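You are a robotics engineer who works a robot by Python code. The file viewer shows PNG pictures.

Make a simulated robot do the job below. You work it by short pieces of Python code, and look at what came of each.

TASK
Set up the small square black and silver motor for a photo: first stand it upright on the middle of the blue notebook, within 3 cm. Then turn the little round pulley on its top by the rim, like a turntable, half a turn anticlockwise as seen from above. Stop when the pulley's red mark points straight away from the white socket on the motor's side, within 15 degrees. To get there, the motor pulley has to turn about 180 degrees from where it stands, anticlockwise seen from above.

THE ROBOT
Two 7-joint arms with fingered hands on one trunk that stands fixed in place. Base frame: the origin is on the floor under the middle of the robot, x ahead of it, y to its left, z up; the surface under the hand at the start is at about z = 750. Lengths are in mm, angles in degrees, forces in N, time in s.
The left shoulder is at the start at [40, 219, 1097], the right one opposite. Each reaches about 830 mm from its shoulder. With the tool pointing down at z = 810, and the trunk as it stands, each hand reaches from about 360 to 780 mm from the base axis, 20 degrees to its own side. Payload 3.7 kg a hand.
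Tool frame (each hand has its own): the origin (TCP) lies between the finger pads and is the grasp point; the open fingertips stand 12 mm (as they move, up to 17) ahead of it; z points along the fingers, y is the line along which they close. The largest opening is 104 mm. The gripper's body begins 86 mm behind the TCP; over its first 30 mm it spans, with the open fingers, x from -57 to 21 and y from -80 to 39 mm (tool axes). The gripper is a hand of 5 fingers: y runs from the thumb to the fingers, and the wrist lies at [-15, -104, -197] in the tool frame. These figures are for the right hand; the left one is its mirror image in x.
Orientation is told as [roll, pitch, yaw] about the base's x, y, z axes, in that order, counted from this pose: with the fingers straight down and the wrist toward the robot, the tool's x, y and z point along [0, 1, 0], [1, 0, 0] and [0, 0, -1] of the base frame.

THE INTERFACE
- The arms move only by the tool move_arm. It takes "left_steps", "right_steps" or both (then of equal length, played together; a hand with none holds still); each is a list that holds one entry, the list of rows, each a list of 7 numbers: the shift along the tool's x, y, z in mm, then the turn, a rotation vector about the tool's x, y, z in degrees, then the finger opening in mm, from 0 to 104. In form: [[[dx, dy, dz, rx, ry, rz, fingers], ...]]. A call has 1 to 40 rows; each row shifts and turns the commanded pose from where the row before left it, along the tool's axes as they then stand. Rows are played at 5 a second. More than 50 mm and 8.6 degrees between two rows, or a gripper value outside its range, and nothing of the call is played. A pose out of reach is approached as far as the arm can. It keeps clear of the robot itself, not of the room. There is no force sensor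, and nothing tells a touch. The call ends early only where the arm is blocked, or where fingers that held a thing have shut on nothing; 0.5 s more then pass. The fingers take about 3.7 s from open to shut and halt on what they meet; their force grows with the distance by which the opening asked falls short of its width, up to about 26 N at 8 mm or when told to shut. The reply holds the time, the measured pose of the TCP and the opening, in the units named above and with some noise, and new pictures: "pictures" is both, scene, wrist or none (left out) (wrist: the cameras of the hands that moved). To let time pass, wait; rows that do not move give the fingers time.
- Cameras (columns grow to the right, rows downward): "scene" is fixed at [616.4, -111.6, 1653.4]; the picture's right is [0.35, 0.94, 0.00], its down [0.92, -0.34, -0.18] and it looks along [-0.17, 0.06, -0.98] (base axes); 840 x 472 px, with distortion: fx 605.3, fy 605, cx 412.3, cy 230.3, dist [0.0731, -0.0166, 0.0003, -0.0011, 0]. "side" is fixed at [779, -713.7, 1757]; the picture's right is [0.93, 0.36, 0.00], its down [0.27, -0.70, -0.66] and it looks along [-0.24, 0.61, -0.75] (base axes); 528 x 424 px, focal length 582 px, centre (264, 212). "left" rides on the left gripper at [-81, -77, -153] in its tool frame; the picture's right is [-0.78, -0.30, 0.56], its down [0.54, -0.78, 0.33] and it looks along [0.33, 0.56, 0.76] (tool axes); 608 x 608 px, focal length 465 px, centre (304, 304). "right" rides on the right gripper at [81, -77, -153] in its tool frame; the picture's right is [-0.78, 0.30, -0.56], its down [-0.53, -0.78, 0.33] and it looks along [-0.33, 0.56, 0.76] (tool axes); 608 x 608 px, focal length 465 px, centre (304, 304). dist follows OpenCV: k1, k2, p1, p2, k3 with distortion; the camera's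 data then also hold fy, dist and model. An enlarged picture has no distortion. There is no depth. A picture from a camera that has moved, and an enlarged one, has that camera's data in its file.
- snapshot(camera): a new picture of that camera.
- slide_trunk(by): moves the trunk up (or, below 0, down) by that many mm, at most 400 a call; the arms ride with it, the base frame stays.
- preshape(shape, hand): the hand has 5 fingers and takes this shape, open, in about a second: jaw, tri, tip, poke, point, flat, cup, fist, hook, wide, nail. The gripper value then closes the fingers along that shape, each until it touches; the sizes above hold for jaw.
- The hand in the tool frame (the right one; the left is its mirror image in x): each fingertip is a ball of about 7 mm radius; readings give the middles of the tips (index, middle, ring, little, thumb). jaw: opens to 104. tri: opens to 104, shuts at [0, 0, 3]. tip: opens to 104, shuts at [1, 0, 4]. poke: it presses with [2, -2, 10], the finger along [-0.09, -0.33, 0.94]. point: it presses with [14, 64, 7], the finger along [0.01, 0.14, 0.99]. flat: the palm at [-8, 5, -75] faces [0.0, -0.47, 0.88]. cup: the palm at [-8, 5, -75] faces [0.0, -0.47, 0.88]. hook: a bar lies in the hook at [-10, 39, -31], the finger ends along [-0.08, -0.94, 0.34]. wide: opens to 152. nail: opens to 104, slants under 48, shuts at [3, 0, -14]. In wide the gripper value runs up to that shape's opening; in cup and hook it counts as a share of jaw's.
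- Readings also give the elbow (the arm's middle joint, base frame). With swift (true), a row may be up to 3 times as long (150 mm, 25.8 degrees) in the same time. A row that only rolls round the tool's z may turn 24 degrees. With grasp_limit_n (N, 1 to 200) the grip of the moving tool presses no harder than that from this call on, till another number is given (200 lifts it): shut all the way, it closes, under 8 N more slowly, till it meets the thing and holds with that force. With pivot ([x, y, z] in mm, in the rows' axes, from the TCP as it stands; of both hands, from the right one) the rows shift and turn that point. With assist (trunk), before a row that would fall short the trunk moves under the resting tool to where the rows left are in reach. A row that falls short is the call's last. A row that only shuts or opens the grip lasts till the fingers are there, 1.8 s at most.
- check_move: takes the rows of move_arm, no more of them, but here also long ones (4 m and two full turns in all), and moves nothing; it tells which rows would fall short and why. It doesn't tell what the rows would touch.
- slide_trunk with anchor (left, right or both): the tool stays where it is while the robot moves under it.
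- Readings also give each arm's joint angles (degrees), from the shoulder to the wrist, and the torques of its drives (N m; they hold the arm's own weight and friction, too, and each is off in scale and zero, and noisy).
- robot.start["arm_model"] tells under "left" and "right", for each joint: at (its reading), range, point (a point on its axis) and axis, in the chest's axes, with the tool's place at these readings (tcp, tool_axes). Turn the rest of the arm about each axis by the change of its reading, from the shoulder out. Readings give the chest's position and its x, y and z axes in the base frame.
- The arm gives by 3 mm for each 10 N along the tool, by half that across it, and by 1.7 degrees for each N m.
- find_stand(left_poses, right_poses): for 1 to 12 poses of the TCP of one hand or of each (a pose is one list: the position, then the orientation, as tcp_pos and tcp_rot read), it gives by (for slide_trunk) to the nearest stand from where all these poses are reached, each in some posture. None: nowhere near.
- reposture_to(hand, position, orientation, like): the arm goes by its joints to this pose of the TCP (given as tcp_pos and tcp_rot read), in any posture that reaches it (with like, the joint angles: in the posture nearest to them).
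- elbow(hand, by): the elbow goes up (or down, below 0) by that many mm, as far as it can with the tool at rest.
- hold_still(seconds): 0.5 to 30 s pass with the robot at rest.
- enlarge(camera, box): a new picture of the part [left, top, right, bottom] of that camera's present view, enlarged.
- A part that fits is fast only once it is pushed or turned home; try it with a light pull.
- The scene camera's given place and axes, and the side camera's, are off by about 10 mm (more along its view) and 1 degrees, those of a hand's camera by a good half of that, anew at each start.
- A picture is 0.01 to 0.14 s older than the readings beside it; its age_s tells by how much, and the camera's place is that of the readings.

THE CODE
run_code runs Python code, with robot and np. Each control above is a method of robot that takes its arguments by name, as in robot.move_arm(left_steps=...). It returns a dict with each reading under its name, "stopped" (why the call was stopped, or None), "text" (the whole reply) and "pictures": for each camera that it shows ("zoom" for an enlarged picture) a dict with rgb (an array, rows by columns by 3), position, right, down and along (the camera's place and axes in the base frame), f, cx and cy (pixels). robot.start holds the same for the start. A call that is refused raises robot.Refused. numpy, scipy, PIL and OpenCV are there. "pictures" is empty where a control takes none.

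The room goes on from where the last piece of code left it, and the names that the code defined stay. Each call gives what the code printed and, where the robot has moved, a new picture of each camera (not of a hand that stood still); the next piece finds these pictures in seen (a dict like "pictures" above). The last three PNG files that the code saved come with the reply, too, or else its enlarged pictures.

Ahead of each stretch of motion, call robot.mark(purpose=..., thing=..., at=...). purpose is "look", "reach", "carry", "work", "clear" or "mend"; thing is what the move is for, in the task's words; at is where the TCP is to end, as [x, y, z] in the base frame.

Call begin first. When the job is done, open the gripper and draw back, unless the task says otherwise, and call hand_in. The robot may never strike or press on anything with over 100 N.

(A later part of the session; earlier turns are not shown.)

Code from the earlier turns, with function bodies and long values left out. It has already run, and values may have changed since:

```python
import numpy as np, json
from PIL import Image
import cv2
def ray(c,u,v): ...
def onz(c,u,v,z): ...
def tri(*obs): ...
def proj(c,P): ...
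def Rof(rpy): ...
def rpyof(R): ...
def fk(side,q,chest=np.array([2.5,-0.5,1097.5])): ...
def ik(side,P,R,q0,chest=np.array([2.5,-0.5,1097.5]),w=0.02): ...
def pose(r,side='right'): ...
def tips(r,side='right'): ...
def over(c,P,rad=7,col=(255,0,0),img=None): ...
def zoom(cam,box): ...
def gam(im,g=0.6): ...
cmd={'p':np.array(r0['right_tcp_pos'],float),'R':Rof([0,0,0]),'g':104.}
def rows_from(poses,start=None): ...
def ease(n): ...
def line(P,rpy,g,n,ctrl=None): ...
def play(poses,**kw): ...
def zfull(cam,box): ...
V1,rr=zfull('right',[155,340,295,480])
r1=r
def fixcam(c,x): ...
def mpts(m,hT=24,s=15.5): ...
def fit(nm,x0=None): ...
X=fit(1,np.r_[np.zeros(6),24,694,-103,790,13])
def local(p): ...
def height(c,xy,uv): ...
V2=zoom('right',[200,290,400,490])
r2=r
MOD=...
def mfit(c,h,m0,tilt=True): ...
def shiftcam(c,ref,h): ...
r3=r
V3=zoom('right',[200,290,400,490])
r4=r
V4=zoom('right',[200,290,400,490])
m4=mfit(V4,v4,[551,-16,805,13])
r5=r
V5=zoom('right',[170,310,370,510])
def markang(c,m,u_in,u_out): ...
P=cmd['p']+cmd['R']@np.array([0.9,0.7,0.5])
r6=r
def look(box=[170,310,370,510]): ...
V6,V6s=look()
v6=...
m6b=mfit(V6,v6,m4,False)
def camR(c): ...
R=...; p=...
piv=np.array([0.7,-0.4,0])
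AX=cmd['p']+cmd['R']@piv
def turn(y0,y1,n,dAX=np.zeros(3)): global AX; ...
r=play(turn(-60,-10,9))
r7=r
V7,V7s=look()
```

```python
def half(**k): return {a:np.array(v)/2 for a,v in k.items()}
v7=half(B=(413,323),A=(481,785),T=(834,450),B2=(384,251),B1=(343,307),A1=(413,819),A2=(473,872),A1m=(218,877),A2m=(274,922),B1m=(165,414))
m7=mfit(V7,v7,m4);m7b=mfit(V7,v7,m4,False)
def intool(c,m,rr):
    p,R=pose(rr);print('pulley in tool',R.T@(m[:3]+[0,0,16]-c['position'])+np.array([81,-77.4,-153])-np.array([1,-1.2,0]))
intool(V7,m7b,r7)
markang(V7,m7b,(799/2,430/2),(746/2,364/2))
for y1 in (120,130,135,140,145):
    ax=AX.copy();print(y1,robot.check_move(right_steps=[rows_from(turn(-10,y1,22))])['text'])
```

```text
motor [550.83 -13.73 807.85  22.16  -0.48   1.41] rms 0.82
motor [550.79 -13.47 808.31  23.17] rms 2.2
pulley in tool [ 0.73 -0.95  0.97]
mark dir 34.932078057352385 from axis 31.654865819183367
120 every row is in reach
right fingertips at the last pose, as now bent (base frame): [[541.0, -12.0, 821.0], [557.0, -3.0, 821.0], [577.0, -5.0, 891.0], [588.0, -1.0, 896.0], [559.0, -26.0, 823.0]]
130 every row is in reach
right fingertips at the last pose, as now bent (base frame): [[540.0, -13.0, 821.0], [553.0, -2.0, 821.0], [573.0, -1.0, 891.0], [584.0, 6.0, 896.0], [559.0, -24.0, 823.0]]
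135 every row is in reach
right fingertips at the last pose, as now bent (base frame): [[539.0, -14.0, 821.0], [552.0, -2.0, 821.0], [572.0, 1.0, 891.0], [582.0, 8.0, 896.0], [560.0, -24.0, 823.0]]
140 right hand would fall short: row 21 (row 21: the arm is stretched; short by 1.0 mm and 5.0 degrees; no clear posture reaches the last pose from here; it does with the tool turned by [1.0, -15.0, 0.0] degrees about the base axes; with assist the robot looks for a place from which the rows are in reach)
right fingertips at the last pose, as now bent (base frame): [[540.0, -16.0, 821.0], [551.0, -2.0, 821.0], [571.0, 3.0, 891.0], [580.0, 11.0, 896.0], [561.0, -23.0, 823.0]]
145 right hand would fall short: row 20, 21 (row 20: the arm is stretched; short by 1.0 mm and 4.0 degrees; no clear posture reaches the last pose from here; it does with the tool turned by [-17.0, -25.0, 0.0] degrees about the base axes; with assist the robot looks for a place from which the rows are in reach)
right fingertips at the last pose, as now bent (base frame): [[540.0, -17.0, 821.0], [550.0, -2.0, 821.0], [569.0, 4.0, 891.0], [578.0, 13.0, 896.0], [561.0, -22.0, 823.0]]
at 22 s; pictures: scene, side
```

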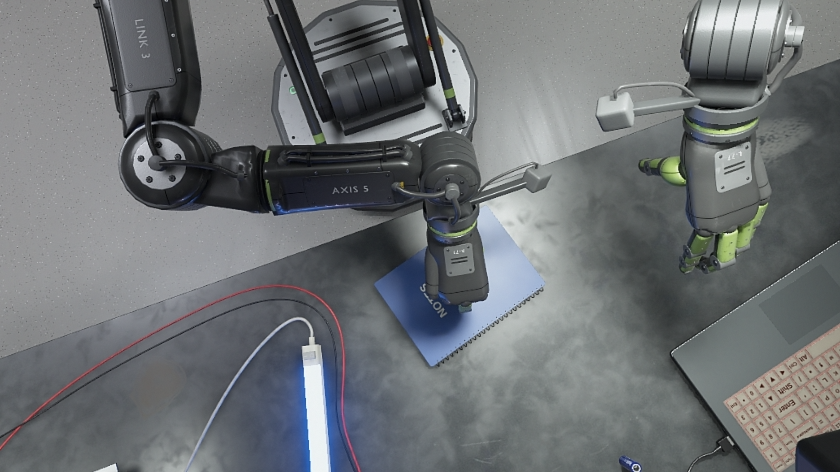

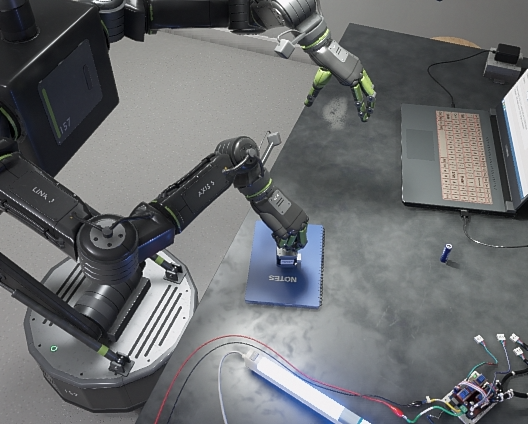

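```python
robot.mark(purpose='work',thing='little round pulley',at=(AX+[0,0,-2.2]).round(1).tolist())
AX=AX+np.array([0,0,-2.2])
ps=turn(-10,55,14)
ps[0]=(ps[0][0]+[0,0,0.6],ps[0][1],0)
r=play(ps);r8=r
V8,V8s=look()
```

```text
stopped None t 24.8 cmd [552.6  -15.53 822.3 ] [ 0.  0. 55.] meas [553.4, -15.7, 824.6] [-0.1, -0.2, 55.0] 6.7
 tips [[8.5, 6.9, 3.8], [-8.9, 7.4, 4.1], [-25.3, -3.9, -66.2], [-36.0, -5.8, -70.8], [-0.9, -12.4, 1.9]] q [78.5, 26.9, -86.4, 83.8, 78.4, -50.1, 2.4] chest [3.5, 1.3, 1096.6]
at 25 s; pictures: scene, right, side, a.png, b.png
```

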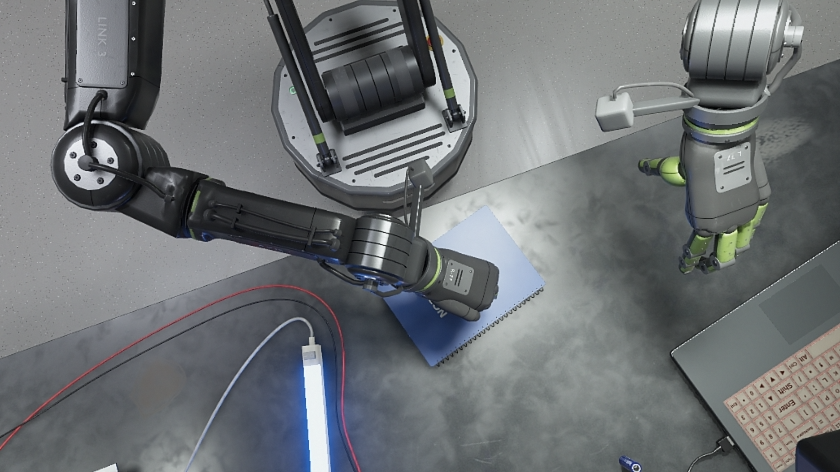

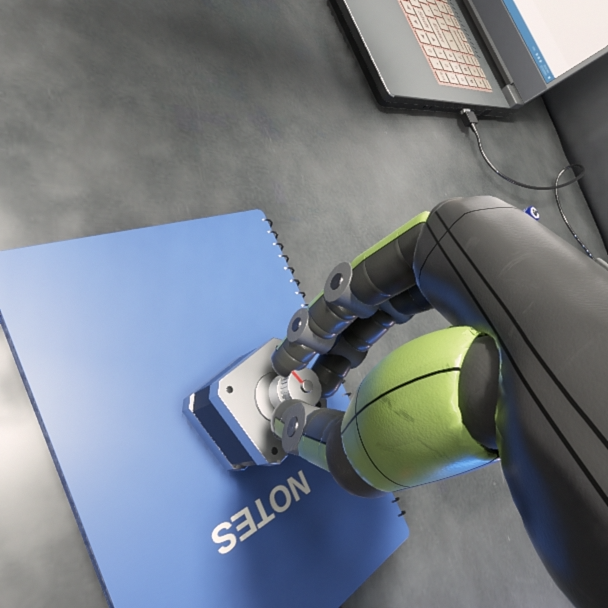

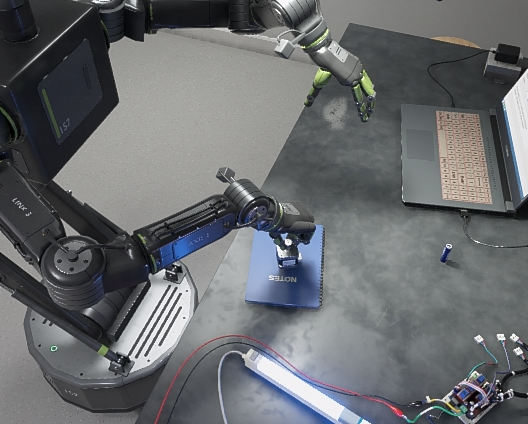

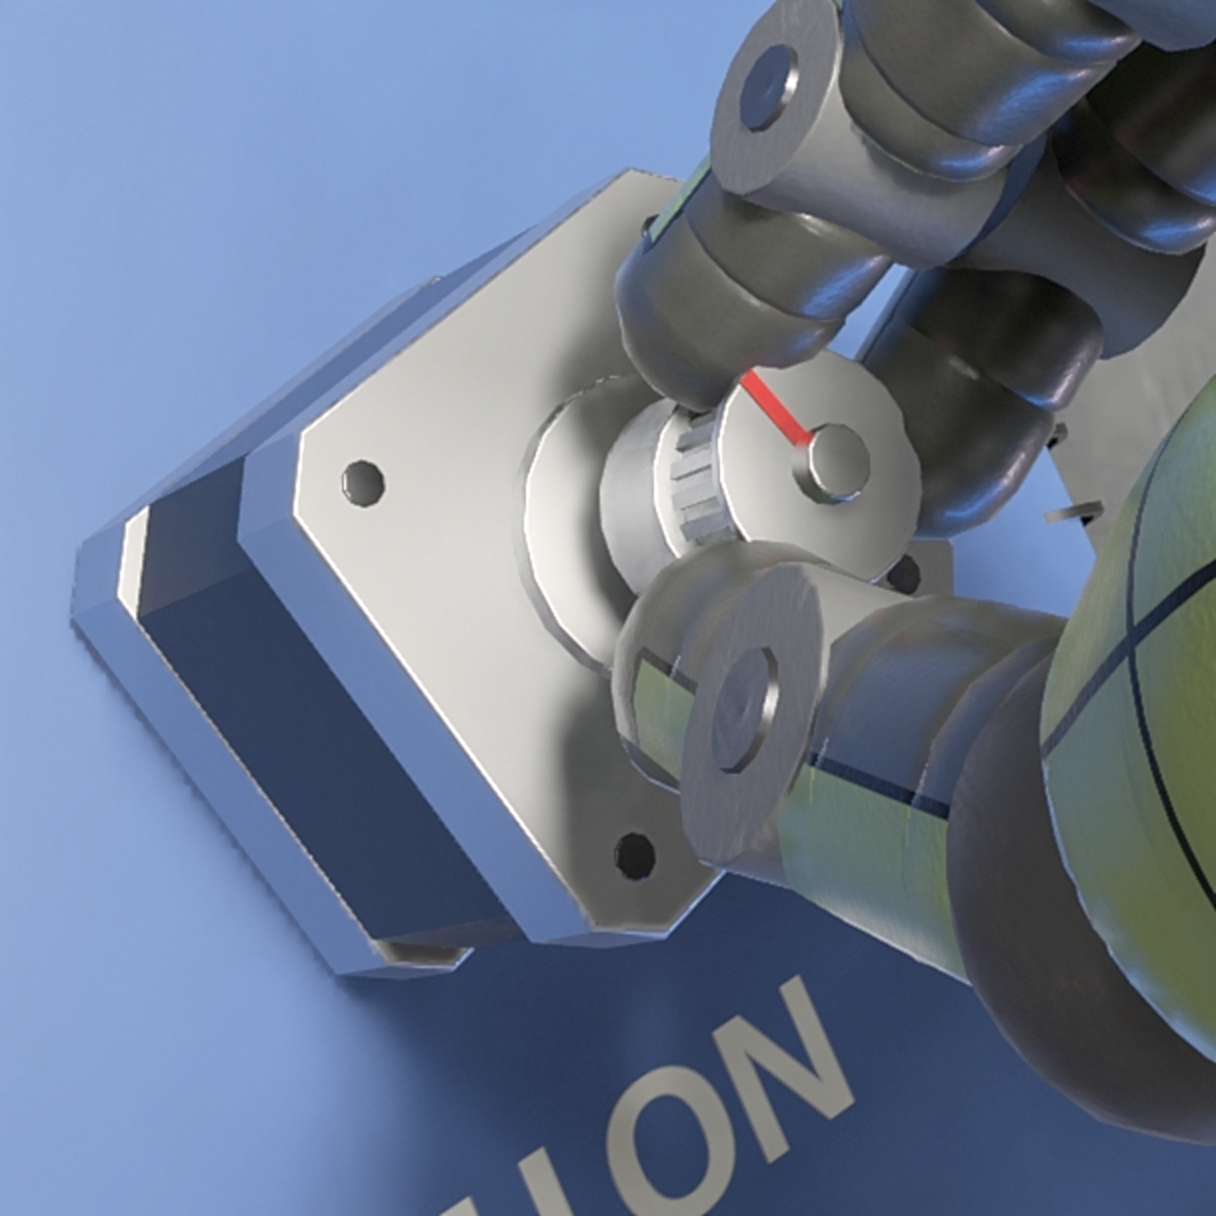

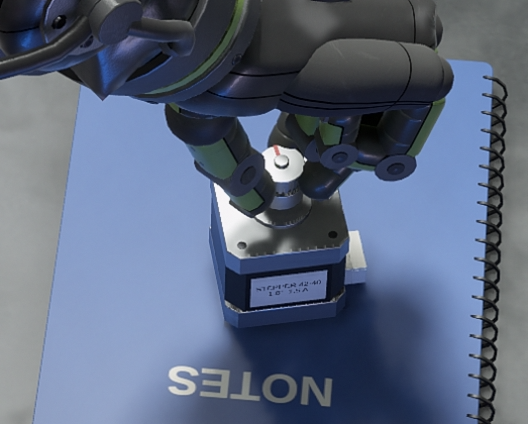

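```python
MOD.update(D2m=(-20.7,-16.8,-31.5),D1m=(-16.8,-20.7,-31.5),C1m=(16.9,-20.7,-31.5),C2m=(20.7,-16.9,-31.5))
v8=half(A=(362,483),D=(635,857),T=(839,461),A1=(303,432),A2=(296,515),B1=(630,169),D2=(592,929),D1=(668,934),A1m=(126,519),A2m=(119,598),D2m=(388,963),D1m=(457,966))
m8=mfit(V8,v8,m7);m8b=mfit(V8,v8,m7,False)
intool(V8,m8,r8)
markang(V8,m8b,(803/2,441/2),(748/2,376/2))
```

```text
motor [551.54 -15.42 805.44  29.29  -0.18  -0.28] rms 0.89
motor [551.62 -15.4  805.29  29.44] rms 0.99
pulley in tool [ 0.48 -0.75  1.77]
mark dir 95.48007258049594 from axis 93.77425099872514
at 25 s; pictures: none, as the robot has not moved
```

```python
piv=np.array([0.55,-0.7,0]);AX=cmd['p']+cmd['R']@piv+np.array([0,0,-0.9])
robot.mark(purpose='work',thing='little round pulley',at=AX.round(1).tolist())
r=play(turn(55,115,11));r9=r
V9,V9s=look()
```

```text
stopped None t 27.6 cmd [551.95 -14.92 821.4 ] [  0.   0. 115.] meas [550.5, -13.8, 824.1] [0.1, -0.3, 115.3] 8.0
 tips [[7.8, 7.9, 3.6], [-9.3, 7.9, 3.2], [-25.3, -3.9, -66.2], [-36.0, -5.8, -70.8], [0.7, -12.4, 1.7]] q [77.5, 8.0, -75.5, 41.9, 109.4, -84.9, -85.0] chest [3.5, 1.8, 1096.5]
at 28 s; pictures: scene, right, side, a.png, b.png
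```

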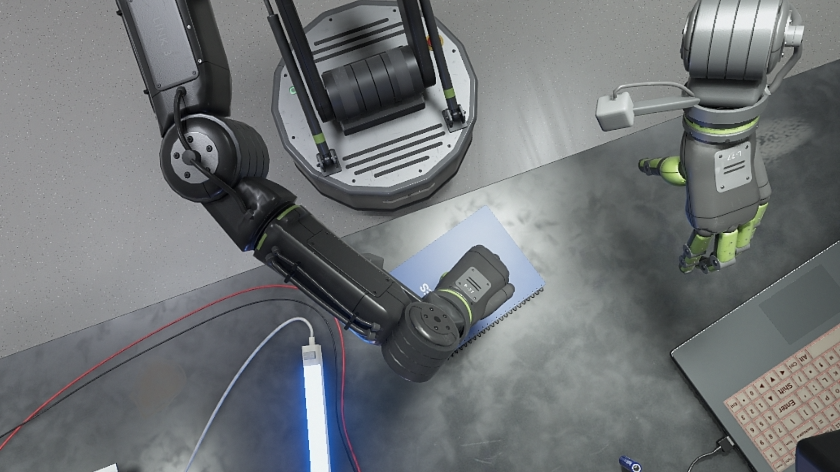

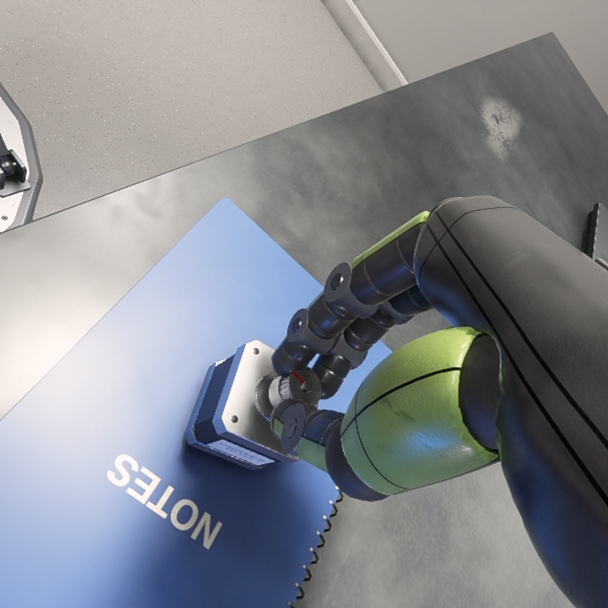

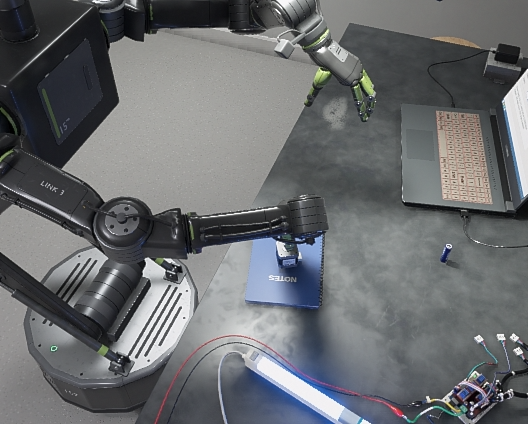

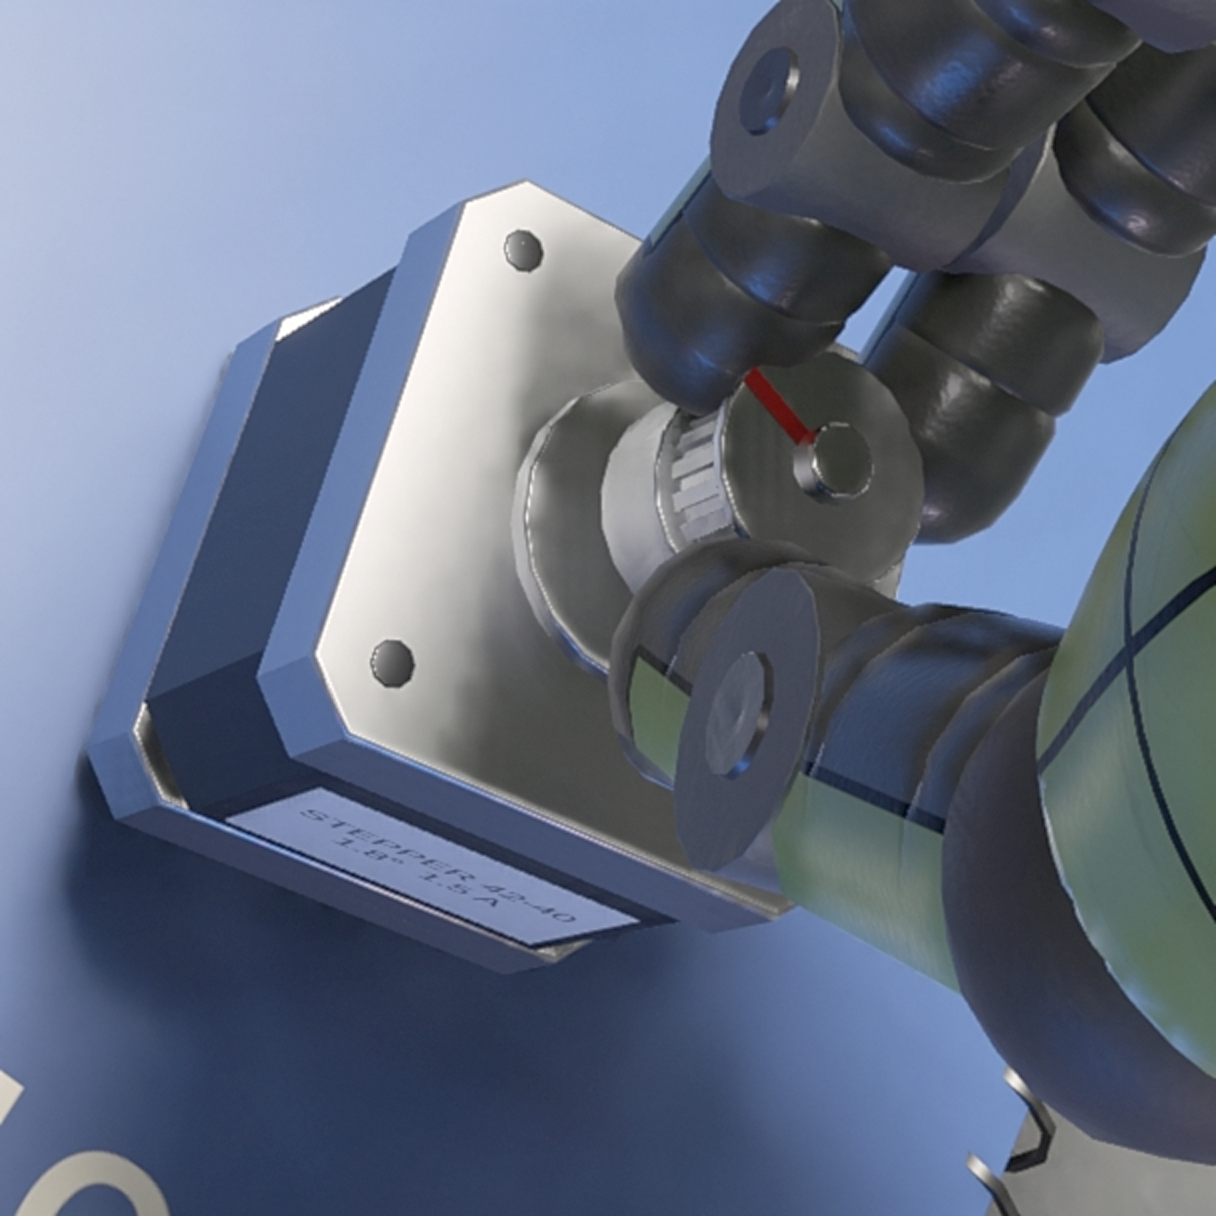

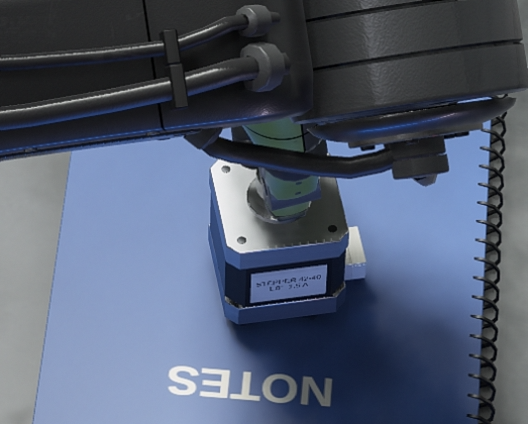

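```python
v9=half(A=(523,250),D=(392,663),T=(842,461),A1=(527,181),A2=(466,203),D2=(317,656),D1=(351,734),C1=(775,915),A2m=(281,319),D2m=(135,730),D1m=(166,799),C1m=(553,963))
m9=mfit(V9,v9,m8);m9b=mfit(V9,v9,m8,False)
intool(V9,m9,r9)
markang(V9,m9b,(806/2,440/2),(752/2,375/2))
for y1 in (130,133,136,140):
    print(y1,robot.check_move(right_steps=[rows_from(turn(115,y1,6))])['text'])
    print(ik('right',AX,Rof([0,0,y1]),np.array(r9['right_joint angles'])))
print(robot.find_stand(right_poses=[[*AX,0,0,141]])['text'])
```

```text
motor [550.67 -15.16 806.99  29.88  -0.68  -0.65] rms 0.98
motor [550.65 -15.35 807.3   30.24] rms 1.74
pulley in tool [ 0.1  -0.67  1.17]
mark dir -205.78322651450378 from axis -209.77988407704714
130 every row is in reach
right fingertips at the last pose, as now bent (base frame): [[541.0, -14.0, 818.0], [554.0, -3.0, 819.0], [574.0, -2.0, 888.0], [584.0, 5.0, 893.0], [560.0, -25.0, 820.0]]
(array([  80.57,   -5.87,  -76.71,   14.38,  108.74,  -97.41, -109.45]), np.float64(0.07617185967578179))
133 every row is in reach
right fingertips at the last pose, as now bent (base frame): [[541.0, -14.0, 818.0], [553.0, -3.0, 819.0], [573.0, -1.0, 888.0], [583.0, 6.0, 893.0], [561.0, -24.0, 820.0]]
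(array([  81.41,   -9.26,  -77.19,    7.75,  108.15,  -99.72, -115.04]), np.float64(2.731311398311636))
136 every row is in reach
right fingertips at the last pose, as now bent (base frame): [[541.0, -15.0, 818.0], [552.0, -3.0, 819.0], [572.0, 0.0, 888.0], [582.0, 8.0, 893.0], [561.0, -24.0, 820.0]]
(array([  81.53,   -9.63,  -77.7 ,    7.63,  107.86, -100.84, -117.42]), np.float64(6.143356521034622))
140 right hand would fall short: row 5 (row 5: joint 4 at its end (1 is at the shoulder); short by 1.0 mm and 4.0 degrees; no clear posture reaches the last pose from here; it does with the tool turned by [1.0, -15.0, 0.0] degrees about the base axes; with assist the robot looks for a place from which the rows are in reach)
right fingertips at the last pose, as now bent (base frame): [[540.0, -16.0, 818.0], [551.0, -3.0, 819.0], [571.0, 2.0, 888.0], [580.0, 10.0, 893.0], [562.0, -23.0, 820.0]]
(array([  81.67,  -10.09,  -78.5 ,    7.58,  107.52, -102.28, -120.56]), np.float64(10.494520547749662))
by: None
at 28 s; pictures: scene, side
```

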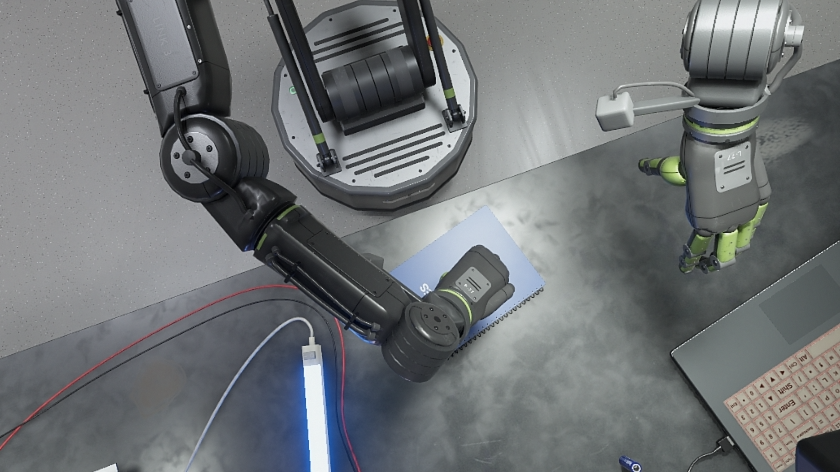

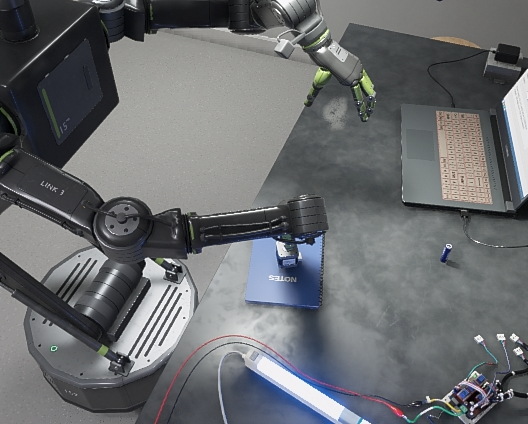

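```python
P=cmd['p']+np.array([0,0,2.4])
robot.mark(purpose='reach',thing='little round pulley',at=P.round(1).tolist())
AX=AX+np.array([0,0,2.4])
ps=[(P,cmd['R'],26),(P,cmd['R'],26)]+[(p_,R_,26) for p_,R_,_ in turn(115,85,6)]
r=play(ps);r10=r
V10,V10s=look()
```

```text
stopped None t 29.5 cmd [552.36 -15.14 823.8 ] [ 0.  0. 85.] meas [552.4, -13.7, 826.0] [0.3, -0.3, 84.9] 26.4
 tips [[8.6, 20.2, 3.7], [-9.6, 19.2, 3.2], [-24.9, -7.4, -54.8], [-36.9, -8.3, -62.3], [-0.3, -20.9, 3.0]] q [76.1, 21.1, -79.2, 67.4, 101.9, -62.5, -46.3] chest [3.6, 1.5, 1096.3]
at 29 s; pictures: scene, right, side, a.png, b.png
```

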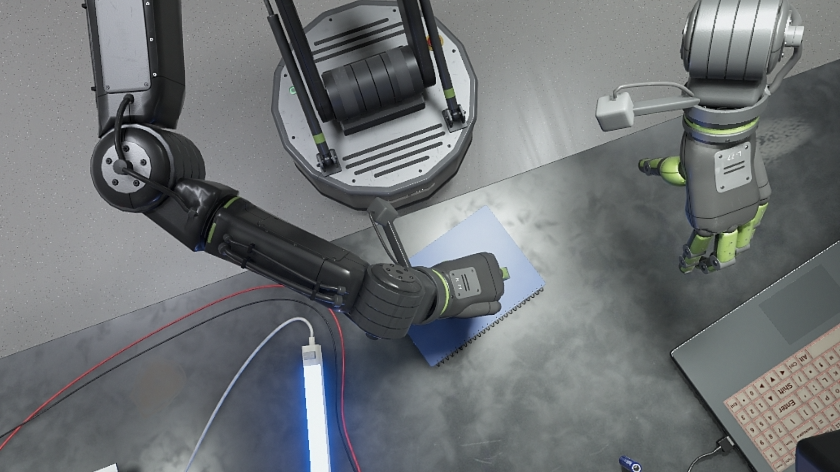

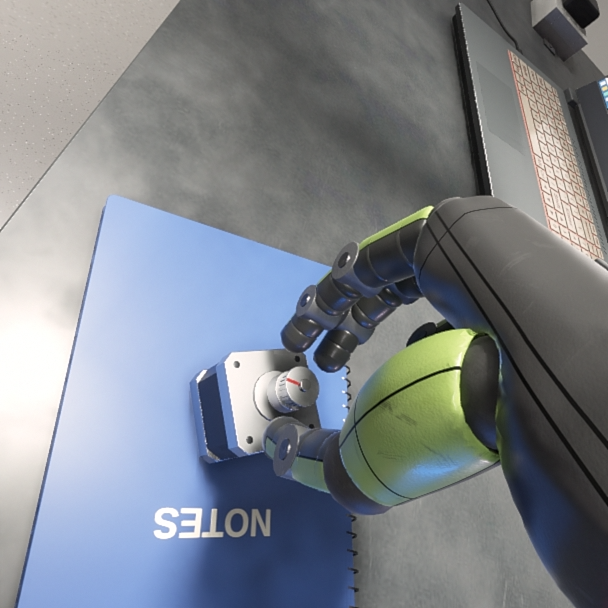

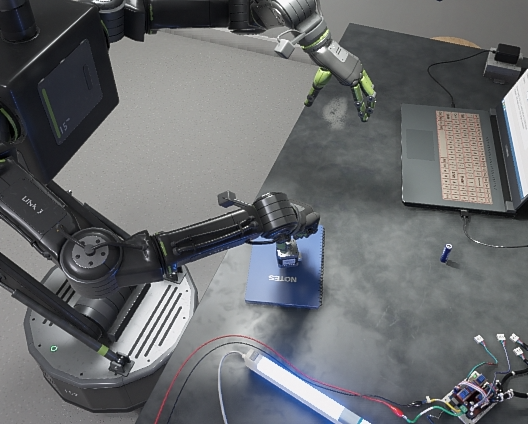

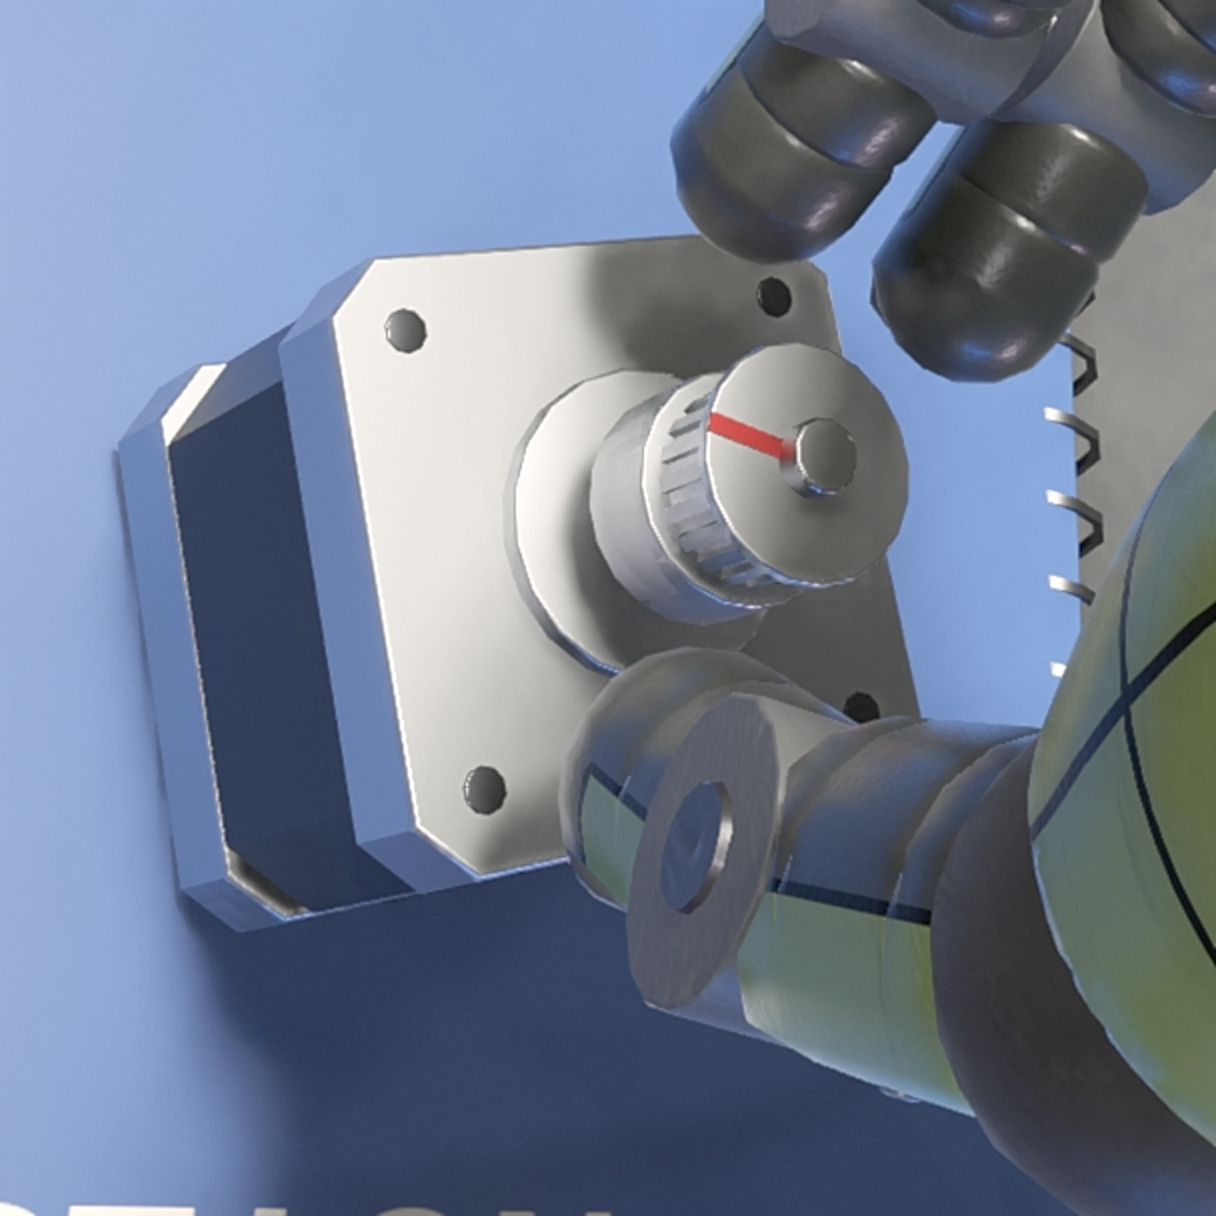

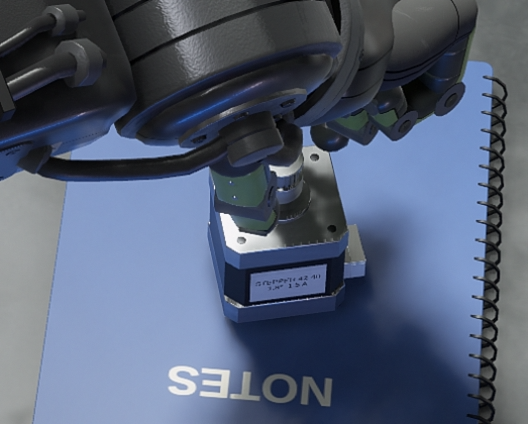

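```python
v10=half(A=(405,330),D=(484,790),B=(773,297),T=(826,454),A1=(374,259),A2=(334,317),D2=(418,826),D1=(480,875),A1m=(200,365),A2m=(164,419),D2m=(228,875))
m10=mfit(V10,v10,m8);m10b=mfit(V10,v10,m8,False)
intool(V10,m10b,r10)
markang(V10,m10b,(782/2,448/2),(712/2,421/2))
cc=fixcam(V10,X);d=onz(cc,712/2,421/2,m10b[2]+22)-onz(cc,782/2,448/2,m10b[2]+22)
rel=(np.degrees(np.arctan2(d[1],d[0]))-m10b[3])%360;print(rel)
assert 145<rel<160
AX=AX+np.array([0,-0.4,-1.0]);P=AX-cmd['R']@piv
robot.mark(purpose='reach',thing='little round pulley',at=P.round(1).tolist())
r=play([(P,cmd['R'],20),(P,cmd['R'],0)],grasp_limit_n=8)
AX=AX+np.array([0,0,-2.0])
robot.mark(purpose='work',thing='little round pulley',at=AX.round(1).tolist())
YE=85+(180-rel)+2
r=play(turn(85,YE,6));r11=r
V11,V11s=look()
```

```text
motor [550.07 -14.44 806.97  29.8    0.11  -0.12] rms 0.53
motor [550.11 -14.41 806.85  29.77] rms 0.56
pulley in tool [0.83 0.25 2.94]
mark dir -204.99346245252568 from axis -205.84026756535212
155.00653754747432
stopped None t 31.5 cmd [552.36 -15.54 822.8 ] [ 0.  0. 85.] meas [552.9, -13.8, 824.3] [0.2, -0.2, 85.1] 7.7
 tips [[8.7, 9.3, 4.3], [-9.4, 7.4, 3.1], [-25.1, -7.0, -60.0], [-35.8, -8.1, -66.5], [0.3, -14.2, 3.2]] q [76.0, 21.0, -79.2, 67.2, 102.0, -62.5, -46.7] chest [3.7, 1.7, 1096.3]
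stopped None t 33.0 cmd [552.   -15.33 820.8 ] [  0.     0.   111.99] meas [551.6, -13.5, 823.0] [0.2, -0.3, 111.9] 7.7
 tips [[9.0, 8.4, 4.3], [-9.4, 7.4, 3.1], [-24.3, -4.2, -66.2], [-36.9, -4.6, -69.9], [0.3, -14.2, 3.2]] q [76.9, 9.8, -75.4, 45.3, 108.9, -82.5, -80.6] chest [3.5, 1.8, 1096.3]
at 33 s; pictures: scene, right, side, a.png, b.png
```

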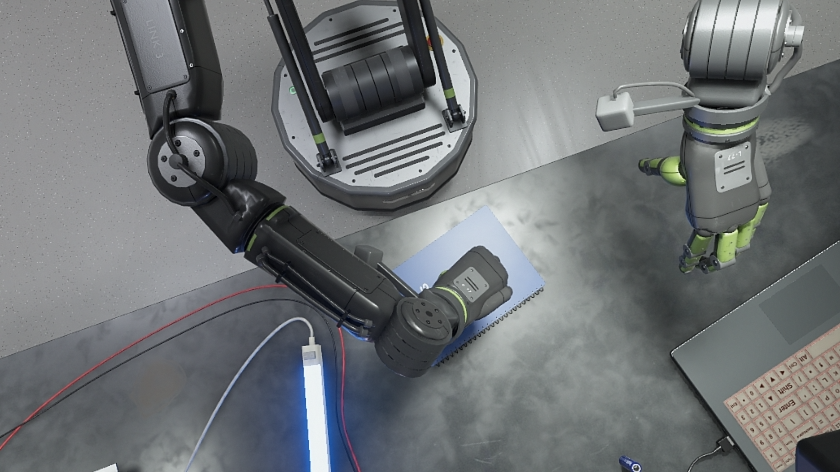

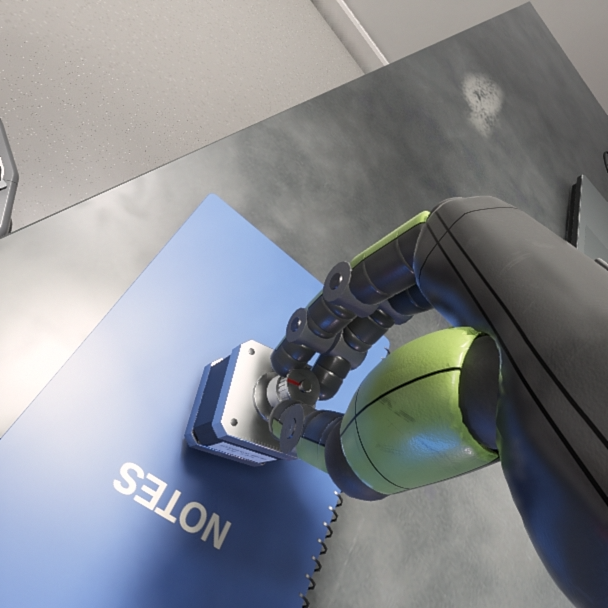

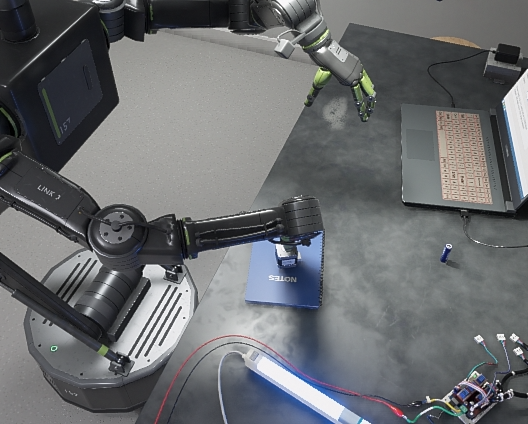

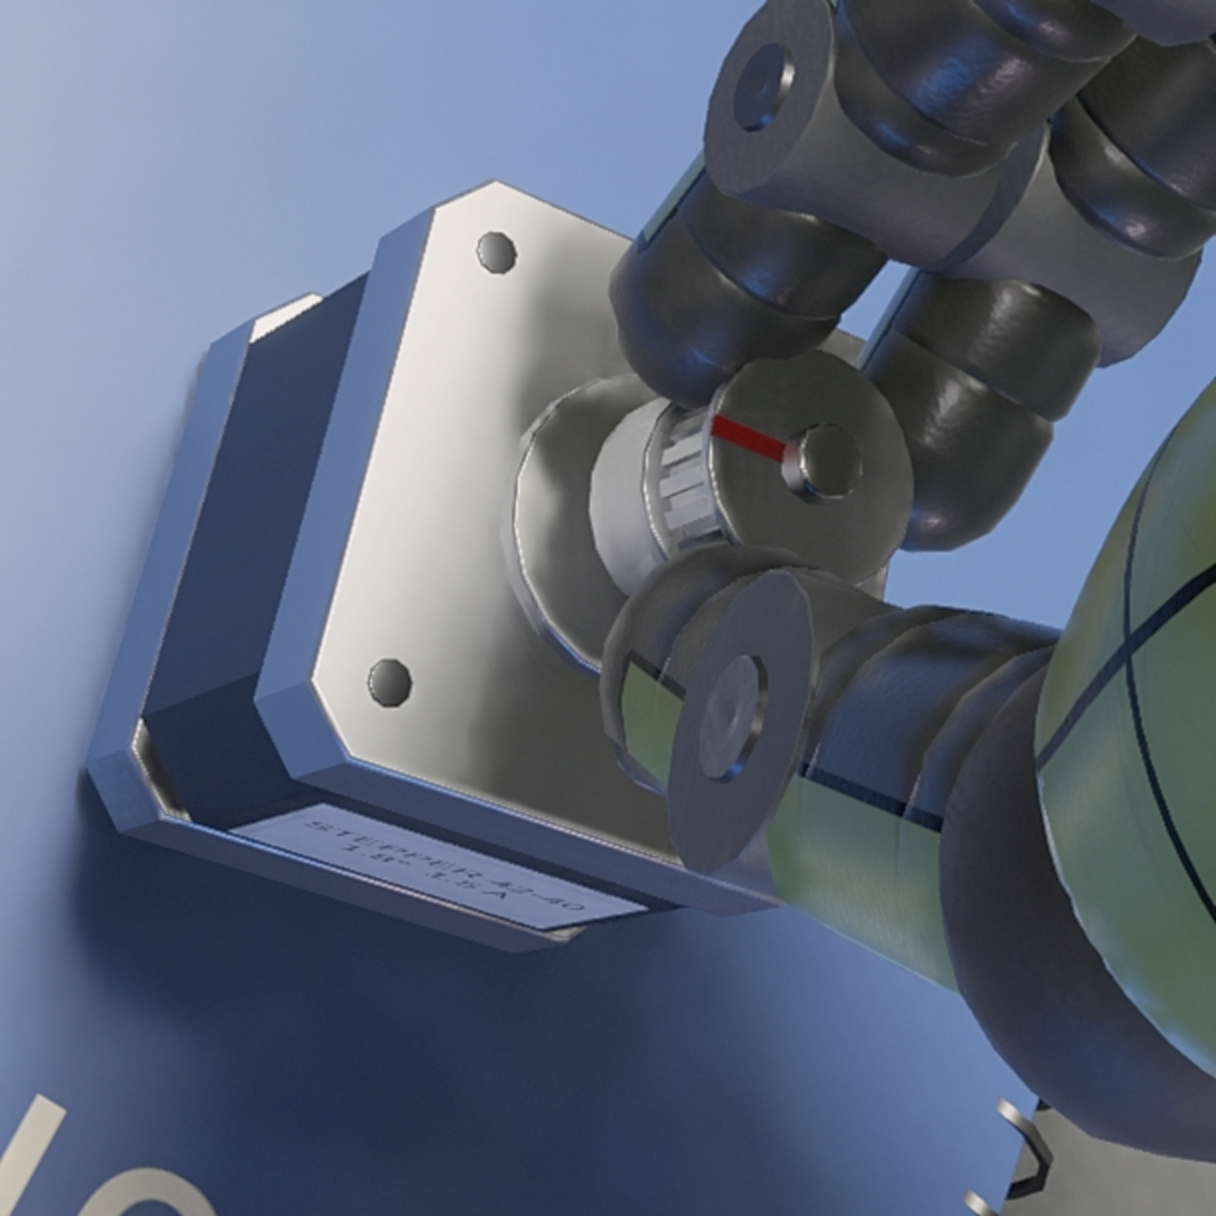

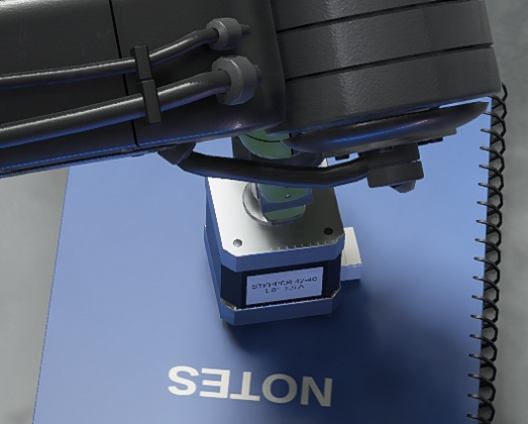

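```python
v11=half(A=(496,252),D=(390,682),T=(831,462),A1=(495,180),A2=(434,209),D2=(312,681),D1=(350,759),A2m=(254,321),D2m=(133,748),D1m=(166,817),C1m=(565,941))
m11=mfit(V11,v11,m10);m11b=mfit(V11,v11,m10,False)
cc=fixcam(V11,X);d=onz(cc,715/2,425/2,m11b[2]+22)-onz(cc,784/2,452/2,m11b[2]+22)
rel=(np.degrees(np.arctan2(d[1],d[0]))-m11b[3])%360;print(rel)
assert abs(rel-180)<6
G=[530,-190,950]
robot.mark(purpose='clear',thing='little round pulley',at=G)
P=cmd['p']+np.array([0,0,2.2]);save=dict(cmd)
pre=[(P,cmd['R'],40),(P,cmd['R'],40)]
cmd['p']=P
ps=line(G,[0,0,60],80,13,ctrl=[P+[0,0,70],P+[0,-10,125]])
cmd.update(save)
print(robot.check_move(right_steps=[rows_from(pre+ps)])['text'])
r=play(pre+ps)
E1=zoom('scene',[360,195,560,380]);E2=zoom('scene',[422,250,502,330]);E3=zoom('side',[250,220,320,290])
```

```text
motor [549.36 -16.9  806.43  30.8   -0.18  -0.11] rms 0.63
motor [549.35 -16.97 806.54  30.86] rms 0.7
180.47763423489508
every row is in reach
right fingertips at the last pose, as now bent (base frame): [[526.0, -178.0, 946.0], [541.0, -188.0, 947.0], [550.0, -206.0, 1016.0], [560.0, -213.0, 1020.0], [523.0, -202.0, 947.0]]
stopped None t 36.9 cmd [ 530. -190.  950.] [ 0.  0. 60.] meas [531.6, -191.0, 951.1] [0.1, 0.1, 59.9] 81.6
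 tips [[8.0, 47.2, 4.0], [-9.0, 47.1, 3.6], [-24.4, -7.0, -54.4], [-36.1, -8.4, -62.4], [-0.1, -47.6, 3.1]] q [87.8, 51.1, -77.0, 90.5, 102.0, -66.7, -22.3] chest [2.4, -0.1, 1096.4]
at 37 s; pictures: scene, right, side, 085_zoom.png, 086_zoom.png, 087_zoom.png
```

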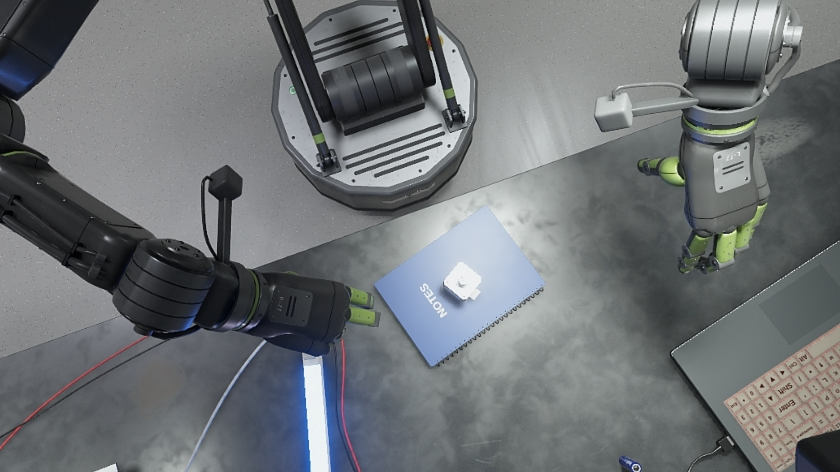

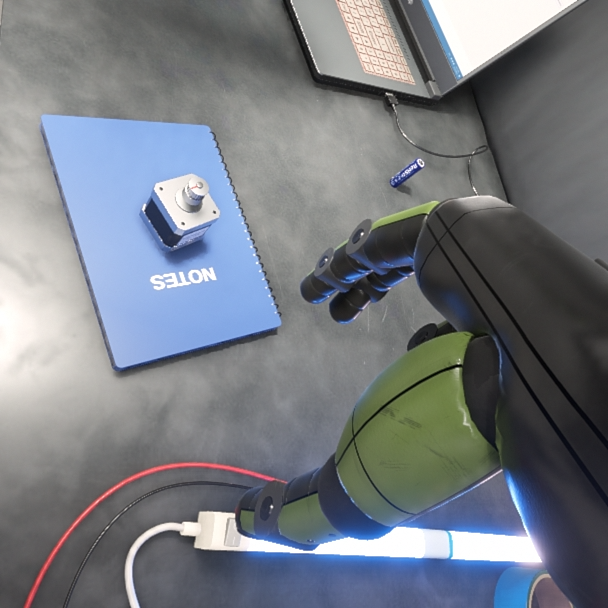

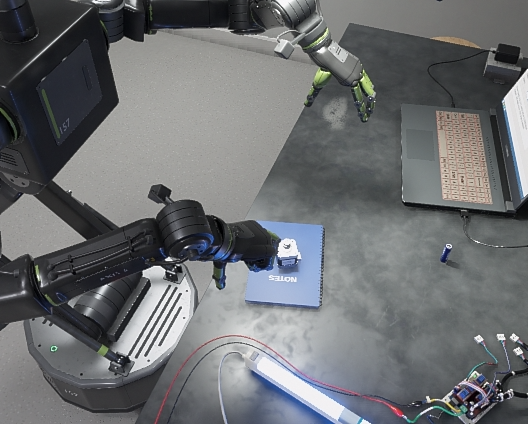

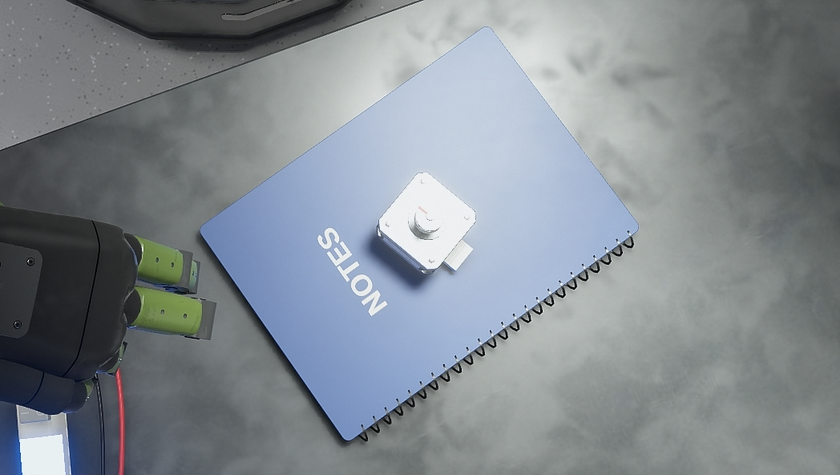

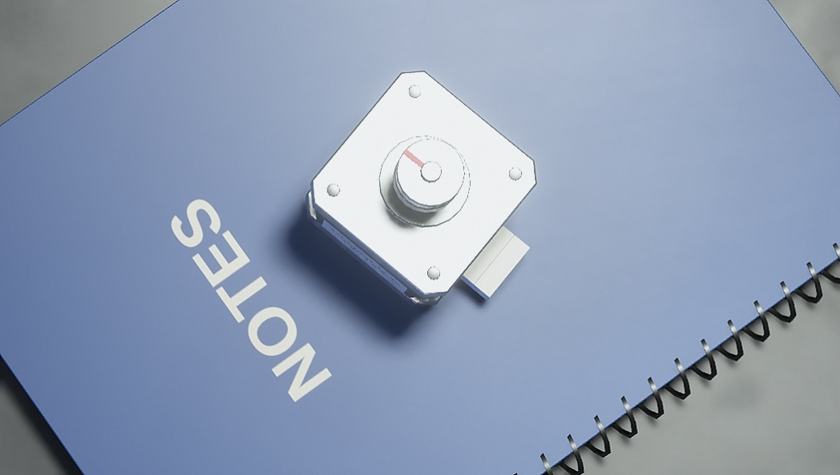

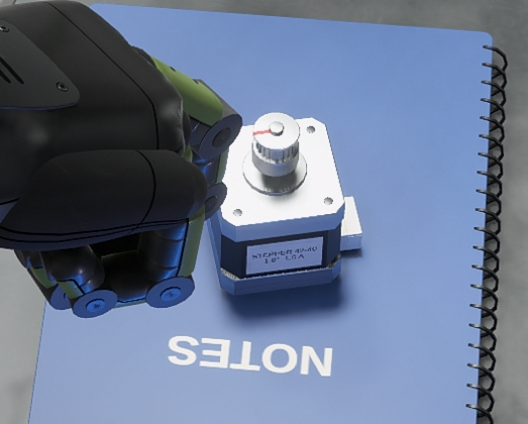

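Request:
hand_in()

```text
Handed in.
```

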